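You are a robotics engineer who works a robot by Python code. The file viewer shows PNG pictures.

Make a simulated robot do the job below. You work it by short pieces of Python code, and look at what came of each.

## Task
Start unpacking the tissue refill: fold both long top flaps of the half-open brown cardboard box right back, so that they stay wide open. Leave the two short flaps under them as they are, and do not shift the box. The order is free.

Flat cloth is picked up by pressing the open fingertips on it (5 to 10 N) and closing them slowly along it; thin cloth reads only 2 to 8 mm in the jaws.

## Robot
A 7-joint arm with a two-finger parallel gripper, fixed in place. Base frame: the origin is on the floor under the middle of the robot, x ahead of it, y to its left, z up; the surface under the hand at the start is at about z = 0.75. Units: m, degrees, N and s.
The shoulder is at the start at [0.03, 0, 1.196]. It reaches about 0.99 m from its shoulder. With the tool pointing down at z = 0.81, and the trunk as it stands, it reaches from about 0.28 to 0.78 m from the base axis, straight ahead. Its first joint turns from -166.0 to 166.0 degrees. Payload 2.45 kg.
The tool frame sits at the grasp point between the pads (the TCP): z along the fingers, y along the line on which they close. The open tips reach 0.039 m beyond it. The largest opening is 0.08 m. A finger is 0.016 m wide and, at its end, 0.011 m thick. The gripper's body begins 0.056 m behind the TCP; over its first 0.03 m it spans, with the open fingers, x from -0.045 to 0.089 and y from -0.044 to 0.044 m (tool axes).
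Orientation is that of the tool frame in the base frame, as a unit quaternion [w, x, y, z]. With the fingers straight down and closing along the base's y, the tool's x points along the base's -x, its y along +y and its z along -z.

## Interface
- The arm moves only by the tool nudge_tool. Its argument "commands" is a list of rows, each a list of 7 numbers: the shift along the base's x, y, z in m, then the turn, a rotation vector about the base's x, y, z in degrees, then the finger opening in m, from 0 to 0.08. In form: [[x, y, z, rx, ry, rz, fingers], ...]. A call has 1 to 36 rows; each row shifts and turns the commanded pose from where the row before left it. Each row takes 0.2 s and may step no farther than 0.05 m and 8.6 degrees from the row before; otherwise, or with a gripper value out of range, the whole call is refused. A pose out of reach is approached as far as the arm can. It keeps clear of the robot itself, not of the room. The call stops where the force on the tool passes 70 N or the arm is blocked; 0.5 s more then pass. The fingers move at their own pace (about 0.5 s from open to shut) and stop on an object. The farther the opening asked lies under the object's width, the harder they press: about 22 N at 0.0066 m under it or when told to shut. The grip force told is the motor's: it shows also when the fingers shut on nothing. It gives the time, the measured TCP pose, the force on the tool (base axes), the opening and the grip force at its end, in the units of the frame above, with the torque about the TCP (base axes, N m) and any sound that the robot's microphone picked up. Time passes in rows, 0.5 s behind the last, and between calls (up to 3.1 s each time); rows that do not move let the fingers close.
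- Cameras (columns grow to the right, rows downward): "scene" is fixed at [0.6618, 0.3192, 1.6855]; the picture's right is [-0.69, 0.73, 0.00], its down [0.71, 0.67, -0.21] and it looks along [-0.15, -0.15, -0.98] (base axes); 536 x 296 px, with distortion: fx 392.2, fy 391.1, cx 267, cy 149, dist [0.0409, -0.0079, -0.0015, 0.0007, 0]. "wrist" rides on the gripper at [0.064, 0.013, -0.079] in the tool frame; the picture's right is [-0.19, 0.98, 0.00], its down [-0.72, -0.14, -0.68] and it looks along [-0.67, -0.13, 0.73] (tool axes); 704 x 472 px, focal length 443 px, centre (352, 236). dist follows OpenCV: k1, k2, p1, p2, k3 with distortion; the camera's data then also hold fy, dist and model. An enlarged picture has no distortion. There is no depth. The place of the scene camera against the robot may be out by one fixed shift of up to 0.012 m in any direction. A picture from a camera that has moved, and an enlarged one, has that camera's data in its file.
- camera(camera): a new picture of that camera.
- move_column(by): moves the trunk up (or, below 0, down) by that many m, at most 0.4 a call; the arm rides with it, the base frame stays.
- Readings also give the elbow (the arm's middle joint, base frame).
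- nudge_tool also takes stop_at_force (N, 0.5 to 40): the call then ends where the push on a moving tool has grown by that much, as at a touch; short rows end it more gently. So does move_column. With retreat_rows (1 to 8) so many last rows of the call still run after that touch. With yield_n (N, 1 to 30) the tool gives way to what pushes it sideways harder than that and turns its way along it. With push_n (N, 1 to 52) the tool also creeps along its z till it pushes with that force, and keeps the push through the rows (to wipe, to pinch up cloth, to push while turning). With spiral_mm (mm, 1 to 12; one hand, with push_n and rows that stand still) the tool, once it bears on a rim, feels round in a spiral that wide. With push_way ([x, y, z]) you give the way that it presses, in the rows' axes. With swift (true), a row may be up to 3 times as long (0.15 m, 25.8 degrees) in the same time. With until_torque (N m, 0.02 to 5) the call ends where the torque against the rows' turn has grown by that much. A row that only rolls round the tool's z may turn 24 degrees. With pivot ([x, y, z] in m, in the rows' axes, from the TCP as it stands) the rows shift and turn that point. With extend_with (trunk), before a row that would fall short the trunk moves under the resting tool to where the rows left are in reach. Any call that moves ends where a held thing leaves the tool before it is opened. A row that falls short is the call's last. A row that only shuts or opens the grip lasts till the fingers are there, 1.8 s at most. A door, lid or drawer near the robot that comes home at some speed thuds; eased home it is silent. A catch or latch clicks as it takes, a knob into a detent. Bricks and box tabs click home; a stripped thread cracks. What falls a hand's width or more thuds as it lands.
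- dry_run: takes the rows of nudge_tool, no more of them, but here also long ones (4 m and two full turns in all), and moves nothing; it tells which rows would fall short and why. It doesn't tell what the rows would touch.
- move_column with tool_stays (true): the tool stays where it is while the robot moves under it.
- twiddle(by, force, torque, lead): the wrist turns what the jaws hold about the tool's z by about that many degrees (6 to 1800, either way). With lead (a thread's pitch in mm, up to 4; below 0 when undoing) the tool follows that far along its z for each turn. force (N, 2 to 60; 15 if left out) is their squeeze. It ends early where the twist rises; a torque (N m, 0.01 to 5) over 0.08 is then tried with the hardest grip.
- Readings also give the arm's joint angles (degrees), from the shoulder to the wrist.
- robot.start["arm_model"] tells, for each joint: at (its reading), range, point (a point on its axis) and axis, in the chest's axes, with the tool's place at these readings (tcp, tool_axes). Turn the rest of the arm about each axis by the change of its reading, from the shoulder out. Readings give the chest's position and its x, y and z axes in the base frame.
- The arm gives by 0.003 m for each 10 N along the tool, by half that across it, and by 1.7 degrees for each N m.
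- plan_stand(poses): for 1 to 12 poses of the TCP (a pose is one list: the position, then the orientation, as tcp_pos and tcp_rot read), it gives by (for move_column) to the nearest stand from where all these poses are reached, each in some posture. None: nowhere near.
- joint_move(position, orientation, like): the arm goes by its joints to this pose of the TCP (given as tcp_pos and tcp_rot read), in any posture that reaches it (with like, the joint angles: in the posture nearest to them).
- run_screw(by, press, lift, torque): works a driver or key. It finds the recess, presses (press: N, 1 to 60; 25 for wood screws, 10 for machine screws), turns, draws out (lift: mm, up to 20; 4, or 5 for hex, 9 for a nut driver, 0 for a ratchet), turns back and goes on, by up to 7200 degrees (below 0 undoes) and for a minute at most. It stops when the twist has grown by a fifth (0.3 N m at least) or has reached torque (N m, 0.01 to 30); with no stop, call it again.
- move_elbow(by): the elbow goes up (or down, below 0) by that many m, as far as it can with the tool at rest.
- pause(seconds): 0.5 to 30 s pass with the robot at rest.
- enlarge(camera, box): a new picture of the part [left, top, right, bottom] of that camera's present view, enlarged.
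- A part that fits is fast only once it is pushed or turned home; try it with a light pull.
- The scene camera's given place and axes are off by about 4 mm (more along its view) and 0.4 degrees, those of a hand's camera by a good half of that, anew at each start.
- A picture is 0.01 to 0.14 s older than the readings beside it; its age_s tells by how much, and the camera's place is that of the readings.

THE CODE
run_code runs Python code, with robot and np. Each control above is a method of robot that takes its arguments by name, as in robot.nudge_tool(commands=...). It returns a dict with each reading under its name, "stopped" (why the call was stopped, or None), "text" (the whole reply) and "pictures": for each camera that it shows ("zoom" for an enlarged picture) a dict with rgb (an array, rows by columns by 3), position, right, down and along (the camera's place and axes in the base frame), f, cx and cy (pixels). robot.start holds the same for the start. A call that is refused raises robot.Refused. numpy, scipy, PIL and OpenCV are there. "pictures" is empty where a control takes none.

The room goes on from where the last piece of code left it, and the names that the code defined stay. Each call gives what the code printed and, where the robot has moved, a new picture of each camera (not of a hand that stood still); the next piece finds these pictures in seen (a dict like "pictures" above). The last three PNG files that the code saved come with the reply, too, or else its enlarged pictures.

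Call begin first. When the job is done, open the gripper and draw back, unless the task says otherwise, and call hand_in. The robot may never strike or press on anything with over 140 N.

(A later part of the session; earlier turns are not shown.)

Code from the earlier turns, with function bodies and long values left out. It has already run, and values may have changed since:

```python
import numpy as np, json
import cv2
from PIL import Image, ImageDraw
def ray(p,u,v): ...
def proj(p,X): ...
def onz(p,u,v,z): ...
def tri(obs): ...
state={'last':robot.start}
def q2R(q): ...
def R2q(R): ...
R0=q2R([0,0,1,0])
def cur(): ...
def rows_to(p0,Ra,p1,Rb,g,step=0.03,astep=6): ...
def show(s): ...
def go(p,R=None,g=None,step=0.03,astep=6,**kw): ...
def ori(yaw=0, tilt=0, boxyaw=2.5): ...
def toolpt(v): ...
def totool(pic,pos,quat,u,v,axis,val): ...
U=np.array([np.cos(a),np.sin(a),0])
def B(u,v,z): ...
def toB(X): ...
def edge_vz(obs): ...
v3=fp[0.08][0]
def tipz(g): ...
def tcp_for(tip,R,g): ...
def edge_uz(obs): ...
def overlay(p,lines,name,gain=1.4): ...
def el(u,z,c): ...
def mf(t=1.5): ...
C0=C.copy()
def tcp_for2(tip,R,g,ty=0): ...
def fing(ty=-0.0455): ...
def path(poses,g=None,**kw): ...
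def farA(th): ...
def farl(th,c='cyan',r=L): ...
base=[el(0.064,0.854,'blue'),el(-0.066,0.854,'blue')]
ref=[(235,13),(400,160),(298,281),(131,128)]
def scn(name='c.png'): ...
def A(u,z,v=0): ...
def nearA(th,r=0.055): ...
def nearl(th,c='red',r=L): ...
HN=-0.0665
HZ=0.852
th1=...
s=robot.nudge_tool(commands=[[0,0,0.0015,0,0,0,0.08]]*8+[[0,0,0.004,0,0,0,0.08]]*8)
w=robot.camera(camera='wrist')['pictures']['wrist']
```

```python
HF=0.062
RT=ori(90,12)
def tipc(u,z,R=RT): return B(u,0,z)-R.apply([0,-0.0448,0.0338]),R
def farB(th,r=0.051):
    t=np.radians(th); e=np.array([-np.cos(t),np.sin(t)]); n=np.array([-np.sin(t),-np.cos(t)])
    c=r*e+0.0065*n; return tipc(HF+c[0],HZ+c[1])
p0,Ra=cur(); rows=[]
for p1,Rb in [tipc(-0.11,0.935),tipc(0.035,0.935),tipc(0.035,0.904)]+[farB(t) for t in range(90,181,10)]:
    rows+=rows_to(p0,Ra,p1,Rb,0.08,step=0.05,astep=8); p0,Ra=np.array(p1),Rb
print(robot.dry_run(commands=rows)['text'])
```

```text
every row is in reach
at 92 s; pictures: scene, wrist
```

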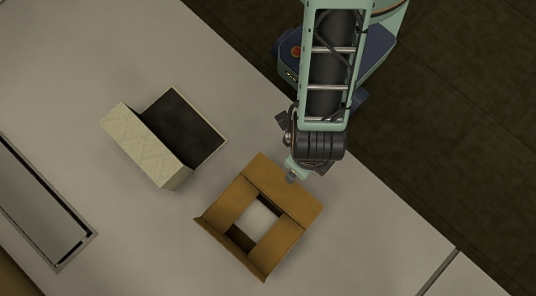

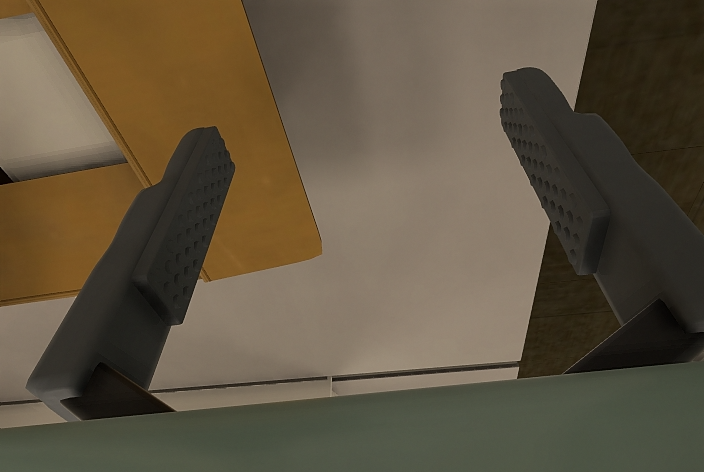

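```python
s=go(*tipc(-0.11,0.935),0.08,step=0.015,astep=4)
s=go(*tipc(0.025,0.92),0.08,step=0.015)
s=path([tipc(0.045,0.904)])
mf(1);print(fing())
w=robot.camera(camera='wrist')['pictures']['wrist']
def farl(th,c='cyan',r=0.062): return el(HF-r*np.cos(np.radians(th)),HZ+r*np.sin(np.radians(th)),c)
base=[el(HF,HZ,'blue'),el(HN,HZ,'blue')]
overlay(w,base+[farl(95)],'b.png')
```

```text
{'t': 93.2, 'tcp_pos': [0.5058, 0.2744, 0.9586], 'tcp_rot': [-0.074, 0.718, -0.689, 0.074], 'wrist_force': [0.1, -0.3, 0.1], 'ft_torque': [0.02, 0.01, 0.0], 'opening': 0.08, 'stopped': None, 'joint angles': [-32.0, 42.3, 0.5, 109.9, -20.7, 18.5, -40.9]}
   ["joints allow a turn about the tool's z of: [290.0, -170.0]"]
{'t': 95.6, 'tcp_pos': [0.6367, 0.2789, 0.9401], 'tcp_rot': [-0.078, 0.718, -0.687, 0.073], 'wrist_force': [-0.6, 0.9, 1.0], 'ft_torque': [0.0, -0.04, 0.01], 'opening': 0.08, 'stopped': None, 'joint angles': [-21.9, 54.9, 6.6, 84.8, -20.1, 30.6, -50.8]}
   ["joints allow a turn about the tool's z of: [280.0, -150.0]"]
{'t': 97.5, 'tcp_pos': [0.6565, 0.2821, 0.9292], 'tcp_rot': [-0.076, 0.718, -0.688, 0.069], 'wrist_force': [0.3, 0.0, -0.1], 'ft_torque': [-0.04, 0.03, -0.02], 'opening': 0.08, 'stopped': None, 'joint angles': [-20.7, 58.3, 7.7, 79.4, -19.7, 32.7, -52.5]}
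   ["joints allow a turn about the tool's z of: [280.0, -140.0]"]
tip(u,v,z) [7.000e-04 1.700e-03 8.907e-01] ['mean force: [-0.24, 0.38, 0.23]']
[0.0453 0.0017 0.9   ]
at 98 s; pictures: scene, wrist, b.png
```

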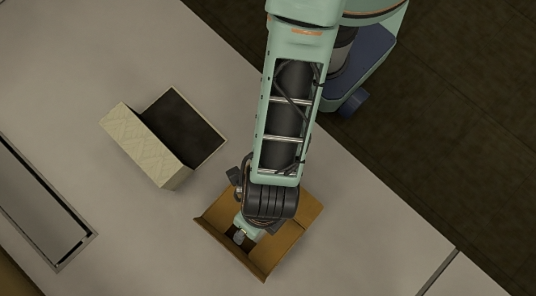

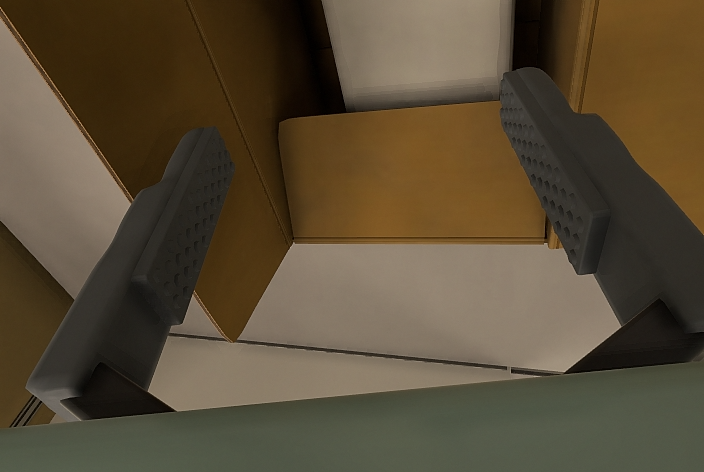

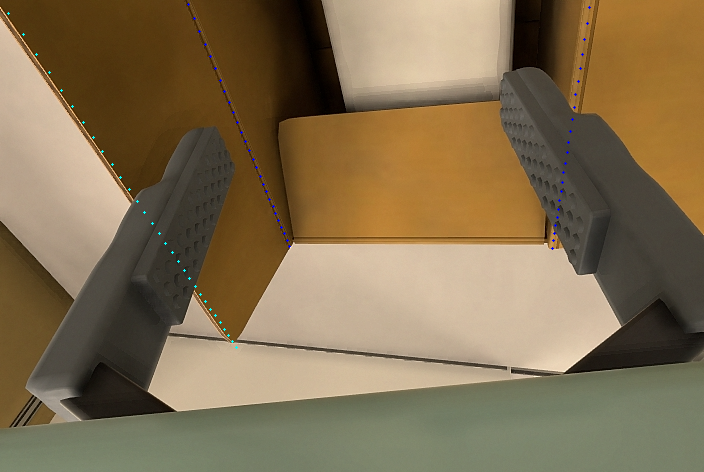

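```python
s=path([farB(t) for t in np.arange(88,157,2.0)])
mf(1.5);print(fing())
w=robot.camera(camera='wrist')['pictures']['wrist']
overlay(w,base+[farl(156)],'b.png'); z=scn()
```

```text
{'t': 107.3, 'tcp_pos': [0.719, 0.2853, 0.9048], 'tcp_rot': [-0.077, 0.717, -0.688, 0.075], 'wrist_force': [-0.7, 0.7, 0.4], 'ft_torque': [0.01, 0.01, -0.02], 'opening': 0.08, 'stopped': None, 'joint angles': [-19.1, 68.6, 9.2, 61.2, -19.5, 40.4, -57.0]}
   ["joints allow a turn about the tool's z of: [270.0, -130.0]"]
tip(u,v,z) [0.0657 0.002  0.8653] ['mean force: [0.12, -0.06, 0.25]']
[0.1101 0.0019 0.875 ]
at 109 s; pictures: scene, wrist, b.png, c.png
```

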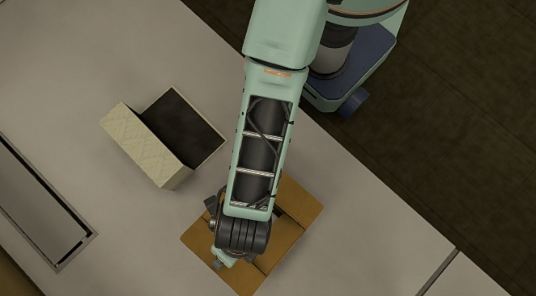

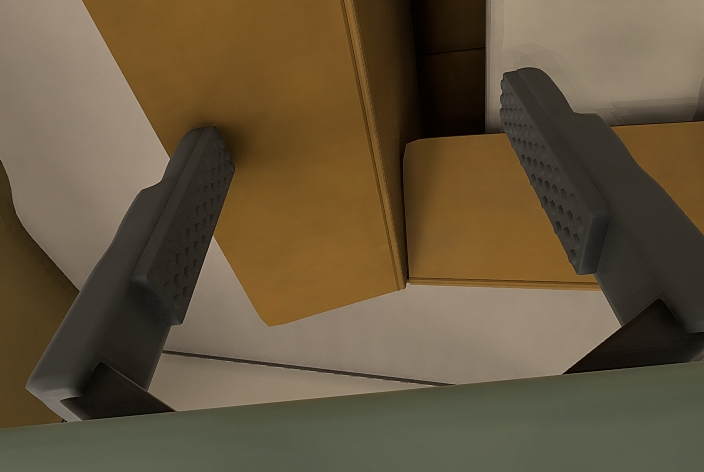

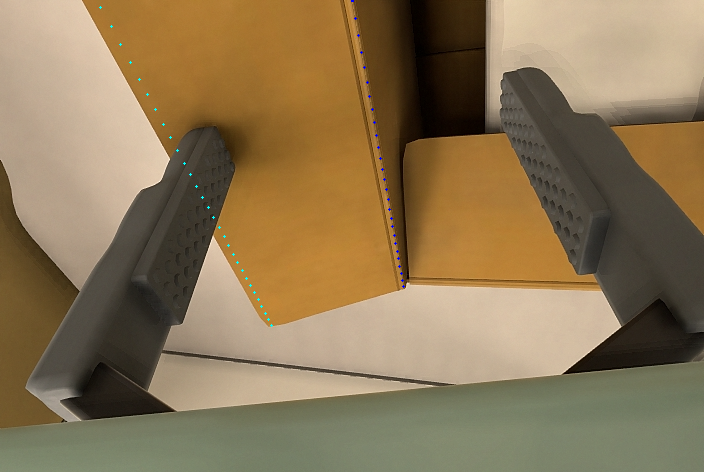

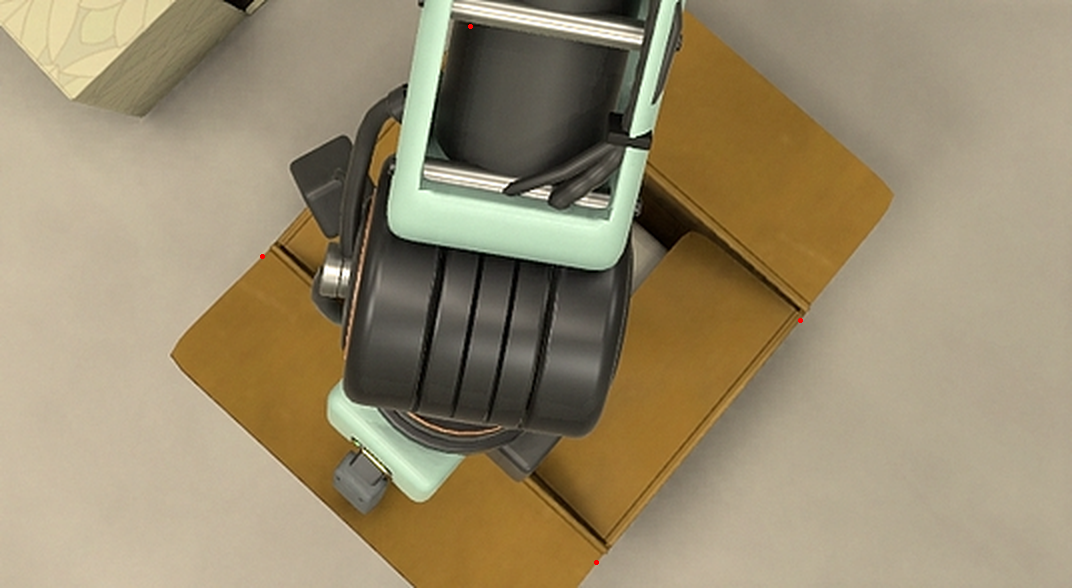

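```python
s=path([farB(t) for t in np.arange(158,171,1.5)],stop_at_force=2.5)
mf(1.5);print(fing())
if not s['stopped']:
    s=path([farB(t) for t in np.arange(171,178.1,1.0)],stop_at_force=2.5)
    mf(2);print(fing())
w=robot.camera(camera='wrist')['pictures']['wrist']
overlay(w,base+[farl(178),farl(165,'green')],'b.png'); z=scn()
```

```text
{'t': 111.1, 'tcp_pos': [0.7229, 0.2826, 0.8914], 'tcp_rot': [-0.073, 0.718, -0.689, 0.073], 'wrist_force': [-0.6, -0.4, 0.0], 'ft_torque': [-0.01, -0.02, 0.01], 'opening': 0.08, 'stopped': None, 'joint angles': [-19.1, 70.5, 9.1, 59.2, -19.6, 41.0, -57.4]}
   ["joints allow a turn about the tool's z of: [270.0, -130.0]"]
tip(u,v,z) [ 0.0675 -0.0011  0.8531] ['mean force: [0.22, -0.2, 0.24]']
[ 0.112  -0.0012  0.8625]
{'t': 114.6, 'tcp_pos': [0.7239, 0.2821, 0.8832], 'tcp_rot': [-0.075, 0.72, -0.686, 0.07], 'wrist_force': [0.3, -0.1, -0.3], 'ft_torque': [-0.01, -0.03, -0.04], 'opening': 0.08, 'stopped': None, 'joint angles': [-18.7, 71.4, 9.5, 58.5, -19.5, 40.6, -58.1]}
   ["joints allow a turn about the tool's z of: [270.0, -130.0]"]
tip(u,v,z) [ 0.0682 -0.0013  0.8452] ['mean force: [0.07, 0.14, -0.14]']
[ 0.1127 -0.0011  0.8545]
at 117 s; pictures: scene, wrist, b.png, c.png
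```

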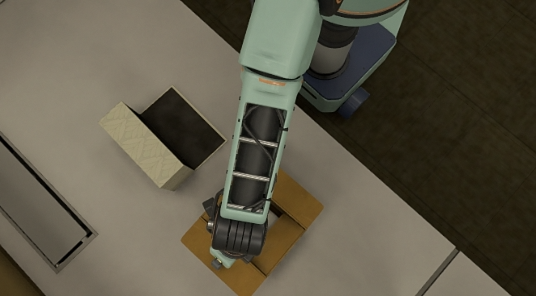

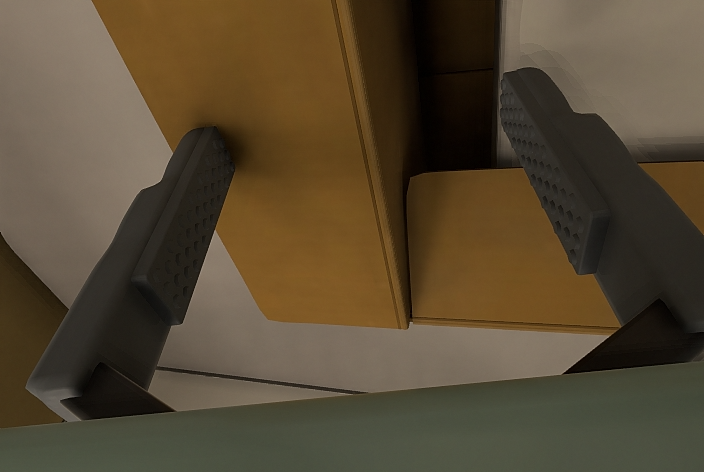

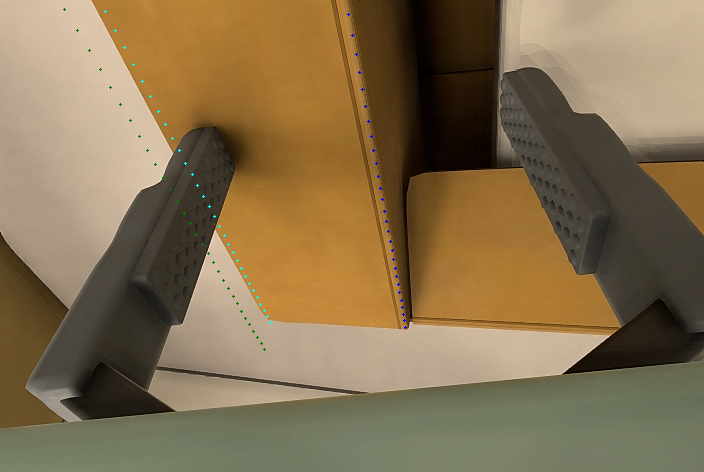

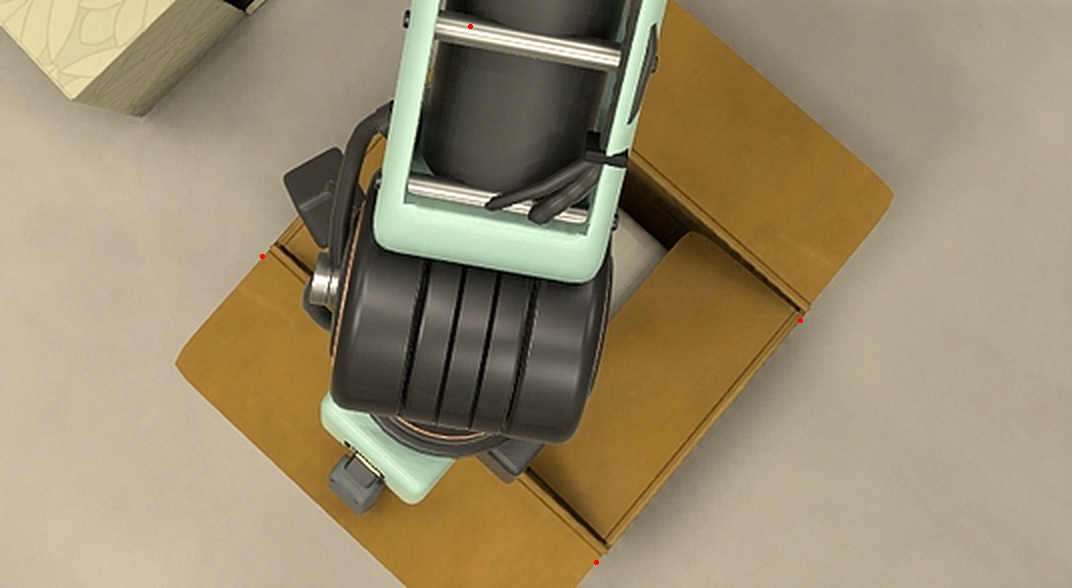

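```python
s=robot.nudge_tool(commands=[[0,0,-0.0007,0,0,0,0.08]]*3,stop_at_force=2.5); state['last']=s; show(s)
mf(1.5);print(fing())
s=robot.nudge_tool(commands=[[0,0,0.003,0,0,0,0.08]]*5+[[-0.003,0,0.012,0,0,0,0.08]]*8); state['last']=s; show(s)
s=go([0.665,0.13,1.03],ori(90),0.08)
mf(2)
v8=robot.camera(camera='wrist')['pictures']['wrist']
overlay(v8,base+[farl(180),nearl(183)],'b.png'); zs3=scn()
```

```text
{'t': 117.4, 'tcp_pos': [0.7251, 0.2843, 0.8817], 'tcp_rot': [-0.075, 0.72, -0.686, 0.07], 'wrist_force': [0.1, 0.6, -1.0], 'ft_torque': [0.03, 0.02, 0.04], 'opening': 0.08, 'stopped': None, 'joint angles': [-18.7, 71.7, 9.5, 58.2, -19.5, 40.6, -58.1]}
   ["joints allow a turn about the tool's z of: [270.0, -130.0]"]
tip(u,v,z) [0.0696 0.001  0.8431] ['mean force: [0.12, -0.07, 0.09]']
[0.1141 0.0012 0.8524]
{'t': 122.0, 'tcp_pos': [0.7018, 0.283, 0.9919], 'tcp_rot': [-0.075, 0.72, -0.686, 0.07], 'wrist_force': [0.1, 0.1, -0.6], 'ft_torque': [0.02, 0.0, 0.02], 'opening': 0.08, 'stopped': None, 'joint angles': [-18.3, 58.2, 10.6, 68.4, -18.8, 44.0, -57.3]}
   ["joints allow a turn about the tool's z of: [270.0, -130.0]"]
{'t': 123.7, 'tcp_pos': [0.6649, 0.1301, 1.0317], 'tcp_rot': [-0.002, 0.722, -0.691, 0.001], 'wrist_force': [0.6, 0.4, 0.5], 'ft_torque': [-0.03, 0.0, -0.01], 'opening': 0.08, 'stopped': None, 'joint angles': [-2.2, 49.3, 15.4, 80.1, -14.6, 52.4, -71.2]}
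   ["joints allow a turn about the tool's z of: [290.0, -120.0]"]
tip(u,v,z) [-0.0053 -0.151   0.9927] ['mean force: [-0.04, -0.17, -0.05]']
at 126 s; pictures: scene, wrist, b.png, c.png
```

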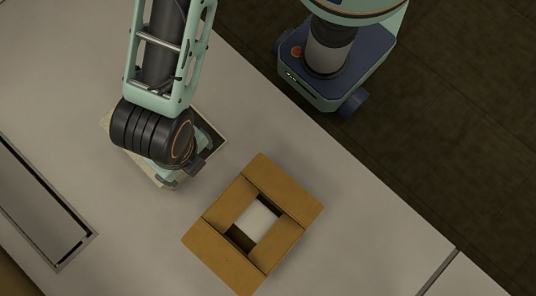

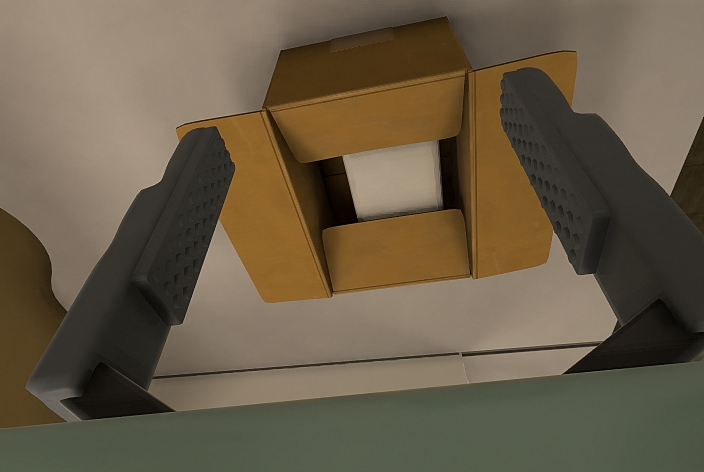

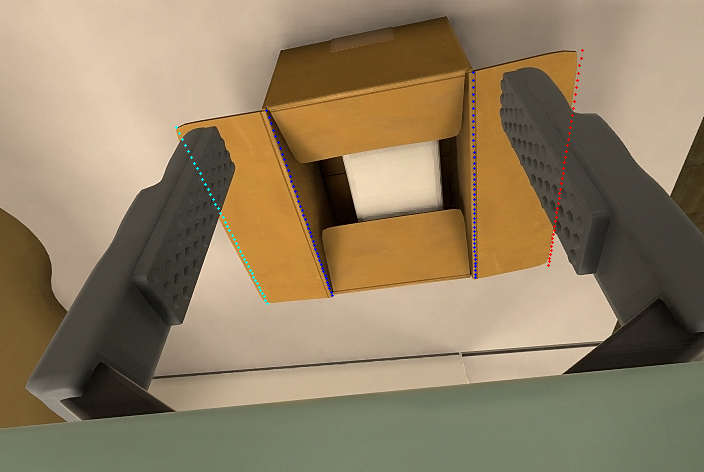

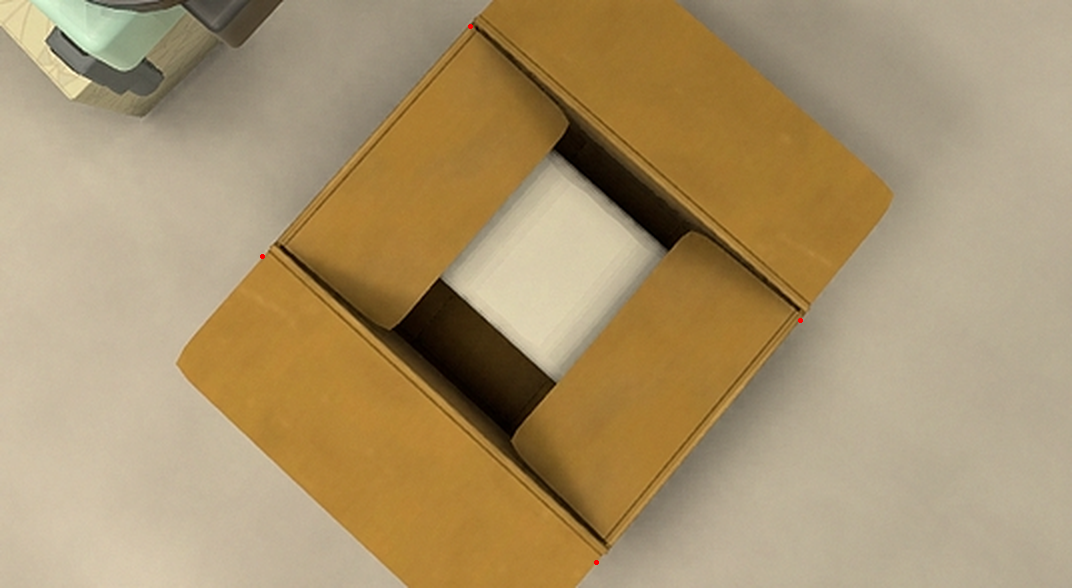

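```python
print('pack far edge',edge_uz([(v8,350,187),(w,499,100)]))
print('short -y edge',edge_vz([(v8,390,147),(v3,334,180)]),'short +y',edge_vz([(v8,400,215),(v3,432,163)]))
now=[(477/2,18/2),(808/2,311/2),(605/2,553/2),(271/2,247/2)]
for a_,b_ in zip(ref,now): print((onz(zs3,*b_,0.853)-onz(zs3,*a_,0.853)).round(4))
```

```text
pack far edge [0.0267 0.8213]
short -y edge [-0.0341  0.8232] short +y [0.0345 0.8223]
[-0.0045 -0.0002  0.    ]
[-0.005  -0.0001  0.    ]
[-0.005   0.0002  0.    ]
[-0.0052  0.0001  0.    ]
at 126 s; pictures: none, as the robot has not moved
```

```python
RP=ori(90,15)
def cl(u,z): return B(u,0,z)-RP.apply([0,-0.0055,0.007]),RP
s=go(*cl(0.03,0.95),0.0,step=0.02,astep=4)
s=go(*cl(0.036,0.88),0.0,step=0.01)
s=path([cl(0.044,0.84),cl(0.050,0.835)],stop_at_force=3)
mf(1)
z=scn()
```

```text
{'t': 127.9, 'tcp_pos': [0.6866, 0.2829, 0.9559], 'tcp_rot': [-0.091, 0.716, -0.687, 0.09], 'wrist_force': [-0.8, 0.2, 0.7], 'ft_torque': [-0.02, -0.02, 0.0], 'opening': 0.0, 'stopped': None, 'joint angles': [-21.4, 58.2, 6.1, 74.7, -19.0, 35.0, -53.9]}
   ["joints allow a turn about the tool's z of: [270.0, -140.0]"]
{'t': 129.8, 'tcp_pos': [0.6912, 0.2819, 0.8844], 'tcp_rot': [-0.097, 0.715, -0.687, 0.09], 'wrist_force': [-0.1, 0.0, -0.4], 'ft_torque': [0.01, -0.03, 0.03], 'opening': 0.0, 'stopped': None, 'joint angles': [-21.7, 65.6, 5.1, 71.6, -20.0, 30.0, -52.9]}
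   ["joints allow a turn about the tool's z of: [280.0, -140.0]"]
{'t': 133.0, 'tcp_pos': [0.7093, 0.2816, 0.8395], 'tcp_rot': [-0.096, 0.718, -0.683, 0.089], 'wrist_force': [-0.6, 0.3, 0.2], 'ft_torque': [0.03, -0.02, 0.03], 'opening': 0.0, 'stopped': None, 'joint angles': [-21.1, 72.7, 5.6, 64.0, -20.3, 30.5, -54.4]}
   ["joints allow a turn about the tool's z of: [270.0, -140.0]"]
tip(u,v,z) [ 0.0486 -0.0011  0.8273] ['mean force: [0.27, 0.19, 0.07]']
at 134 s; pictures: scene, wrist, c.png
```

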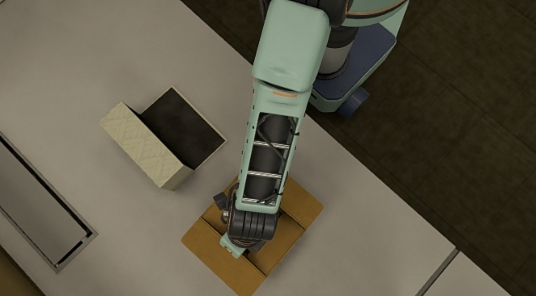

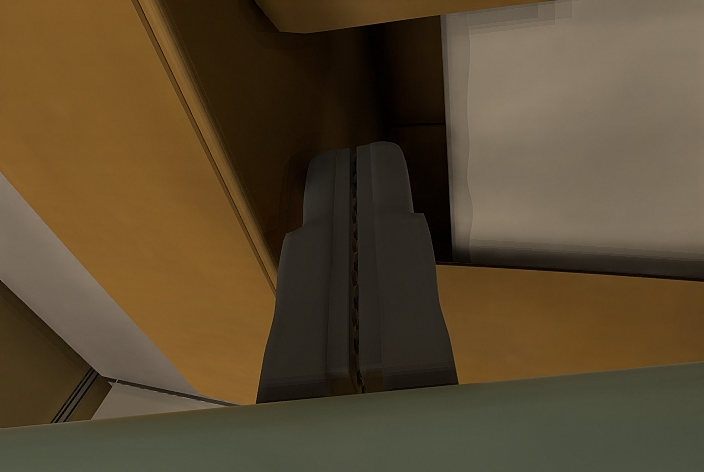

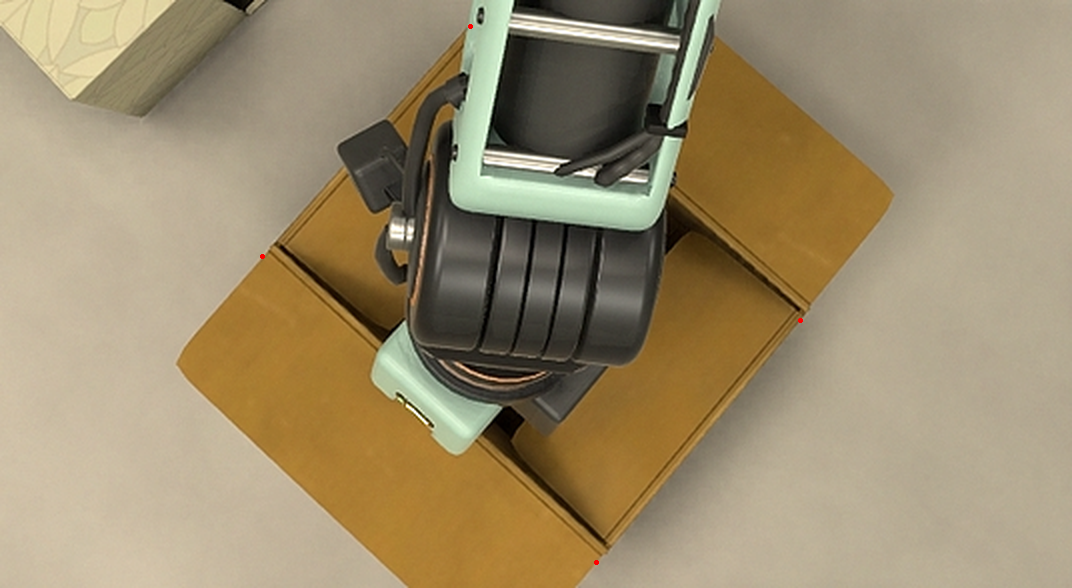

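```python
def shift(zn,zr,pt,half=14):
    g=lambda z: cv2.resize(cv2.cvtColor(z['rgb'],cv2.COLOR_RGB2GRAY).astype(np.float32),None,fx=4,fy=4,interpolation=cv2.INTER_CUBIC)
    a_,b_=g(zr),g(zn); x,y=int(pt[0]*4),int(pt[1]*4); h=half*4; m=48
    t=a_[y-h:y+h,x-h:x+h]; sr=b_[y-h-m:y+h+m,x-h-m:x+h+m]
    r_=cv2.matchTemplate(sr,t,cv2.TM_CCOEFF_NORMED); _,mx,_,loc=cv2.minMaxLoc(r_)
    d=(np.array(loc)-m)/4
    return (onz(zn,pt[0]+d[0],pt[1]+d[1],0.853)-onz(zn,*pt,0.853))
def moved():
    z=robot.enlarge(camera='scene',box=[190,168,315,285])['pictures']['zoom']
    d=[shift(z,zs3,pt) for pt in [(445,97),(90,181),(403,156)]]
    print('moved',np.round(d,4)[:,:2].tolist()); return np.mean(d,0)@U
for i in range(8):
    d=moved()
    if d>0.0042: break
    st=min(0.002,0.005-d)
    s=robot.nudge_tool(commands=[[*(U*st/3),0,0,0,0.0]]*3,stop_at_force=4); state['last']=s
    mf(1)
    if s['stopped']: print(s['stopped']); moved(); break
z=scn()
```

```text
moved [[0.0, 0.0], [0.0, 0.0], [0.0, 0.0]]
tip(u,v,z) [ 0.0498 -0.0014  0.8281] ['mean force: [0.25, 0.02, 0.06]']
moved [[0.0, 0.0], [0.0, 0.0], [0.0, 0.0]]
tip(u,v,z) [ 5.180e-02 -2.000e-04  8.276e-01] ['mean force: [-0.6, -0.26, 0.1]']
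moved [[0.0001, -0.0002], [0.0004, 0.0001], [0.0001, -0.0002]]
tip(u,v,z) [ 5.380e-02 -8.000e-04  8.268e-01] ['mean force: [-0.62, -0.11, 0.11]']
moved [[0.0019, -0.0002], [0.0022, 0.0003], [0.0019, 0.0001]]
tip(u,v,z) [ 5.550e-02 -6.000e-04  8.282e-01] ['mean force: [-0.39, 0.23, 0.04]']
moved [[0.0036, -0.0002], [0.0039, 0.0005], [0.0037, -0.0]]
tip(u,v,z) [ 5.880e-02 -3.000e-04  8.277e-01] ['mean force: [-0.18, 0.04, 0.08]']
moved [[0.0054, -0.0002], [0.0059, 0.0005], [0.0054, -0.0001]]
at 144 s; pictures: scene, wrist, c.png
```

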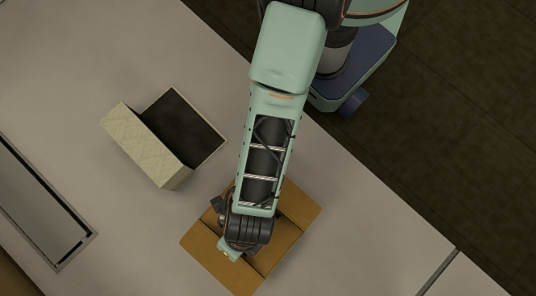

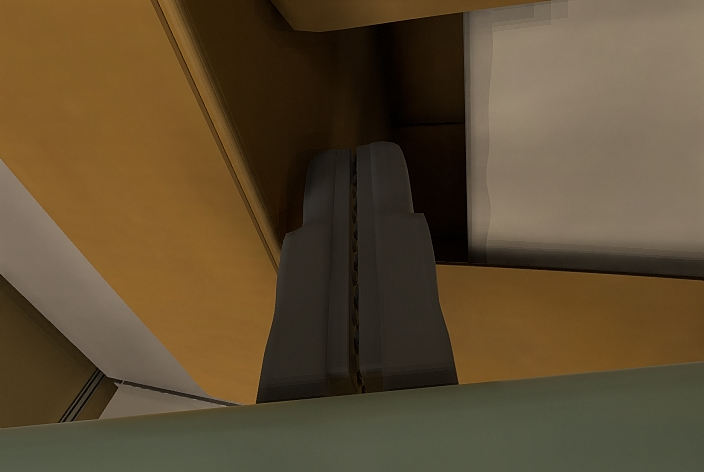

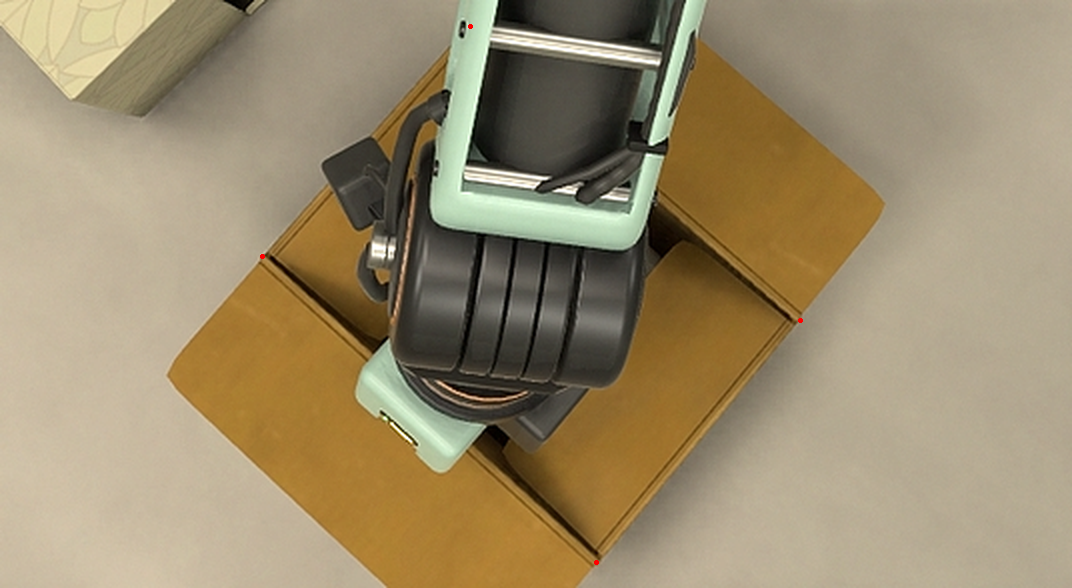

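```python
s=path([cl(0.050,0.837),cl(0.044,0.87)])
s=go(*cl(0.02,0.98),0.0,step=0.015)
s=go([0.5,0.165,1.105],R0,0.08)
mf(5)
zf=scn(); moved()
wf=robot.camera(camera='wrist')['pictures']['wrist']
zf2=robot.enlarge(camera='scene',box=[170,140,335,296])['pictures']['zoom']
Image.fromarray(np.clip(zf2['rgb']*1.5,0,255).astype(np.uint8)).resize((1072,588),Image.LANCZOS).save('a.png')
C=C0-0.0003*U
overlay(wf,[el(HF,HZ,'blue'),el(HN,HZ,'blue'),farl(180),nearl(183,r=0.062)],'b.png')
```

```text
{'t': 146.5, 'tcp_pos': [0.7002, 0.2814, 0.8764], 'tcp_rot': [-0.092, 0.716, -0.686, 0.091], 'wrist_force': [-1.2, 0.1, -0.3], 'ft_torque': [-0.01, -0.04, -0.01], 'opening': 0.0, 'stopped': None, 'joint angles': [-21.3, 67.6, 5.6, 68.6, -20.2, 31.5, -53.4]}
   ["joints allow a turn about the tool's z of: [270.0, -140.0]"]
{'t': 148.7, 'tcp_pos': [0.6739, 0.282, 0.9839], 'tcp_rot': [-0.097, 0.715, -0.686, 0.09], 'wrist_force': [-0.1, -0.1, 0.7], 'ft_torque': [0.01, -0.01, 0.0], 'opening': 0.0, 'stopped': None, 'joint angles': [-21.0, 53.9, 6.9, 78.8, -19.6, 34.8, -53.1]}
   ["joints allow a turn about the tool's z of: [280.0, -140.0]"]
{'t': 152.7, 'tcp_pos': [0.5023, 0.1666, 1.1051], 'tcp_rot': [-0.002, 0.0, 1.0, 0.001], 'wrist_force': [-0.6, -0.2, -0.6], 'ft_torque': [0.04, 0.03, 0.0], 'opening': 0.0795, 'stopped': None, 'joint angles': [-28.2, 25.4, -10.9, 110.1, 6.8, 45.3, 13.5]}
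   ["joints allow a turn about the tool's z of: [210.0, -240.0]"]
tip(u,v,z) [-0.1666 -0.1069  1.0663] ['mean force: [-0.09, 0.07, -0.06]']
moved [[0.0054, -0.0002], [0.0059, 0.0005], [0.0054, -0.0001]]
at 158 s; pictures: scene, wrist, c.png, a.png, b.png
```

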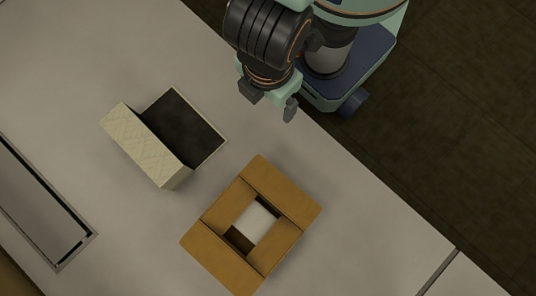

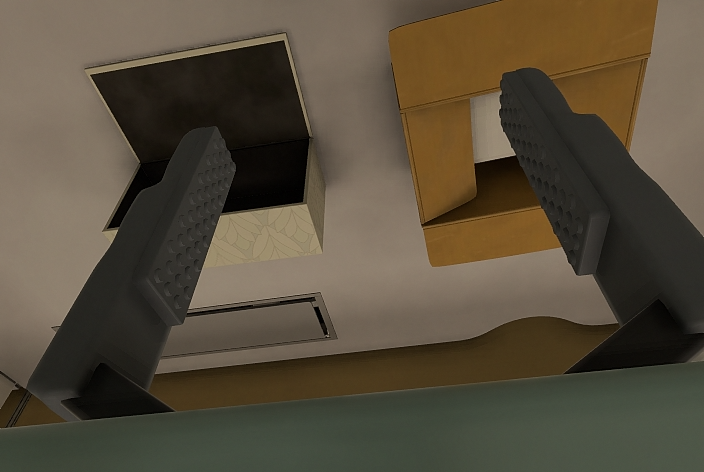

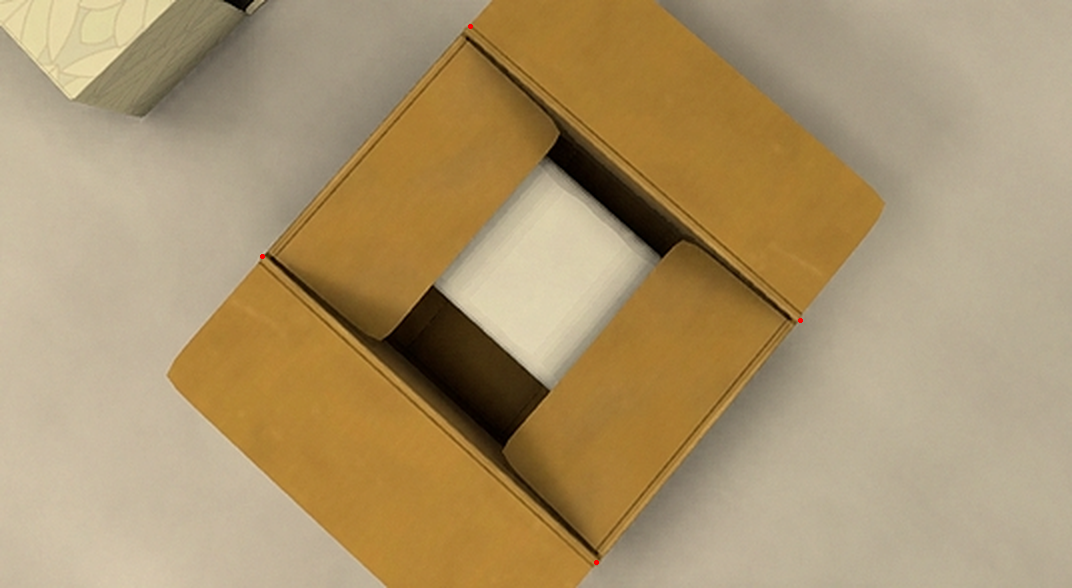

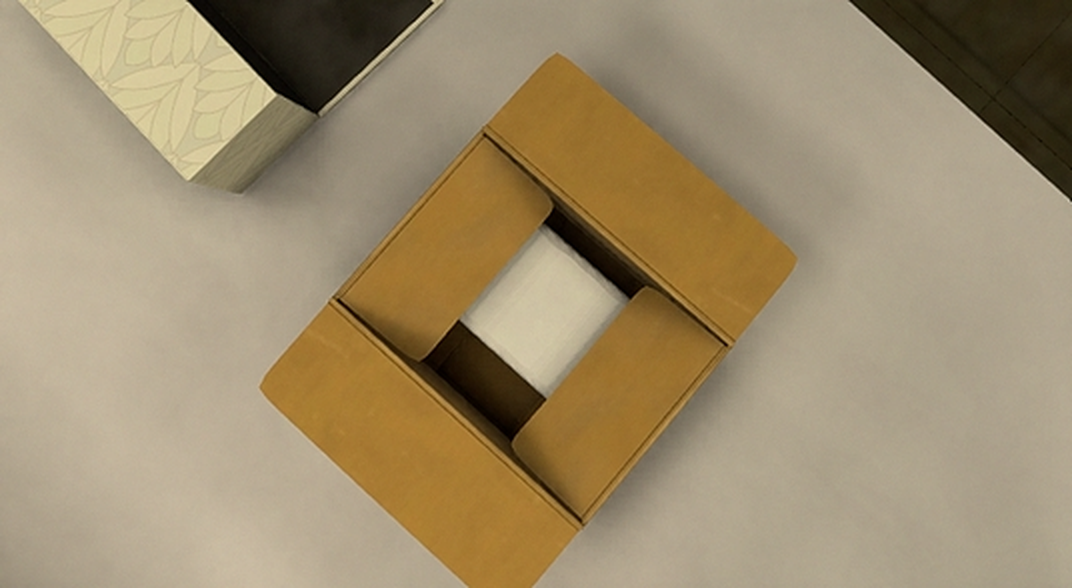

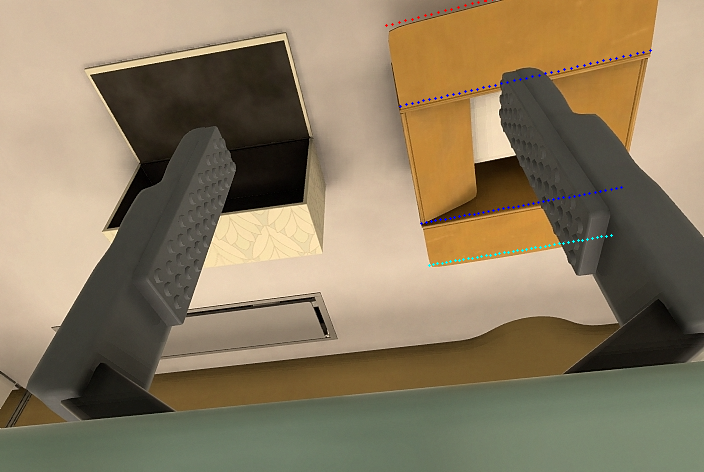

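Request:
hand_in()

```text
Handed in.
```

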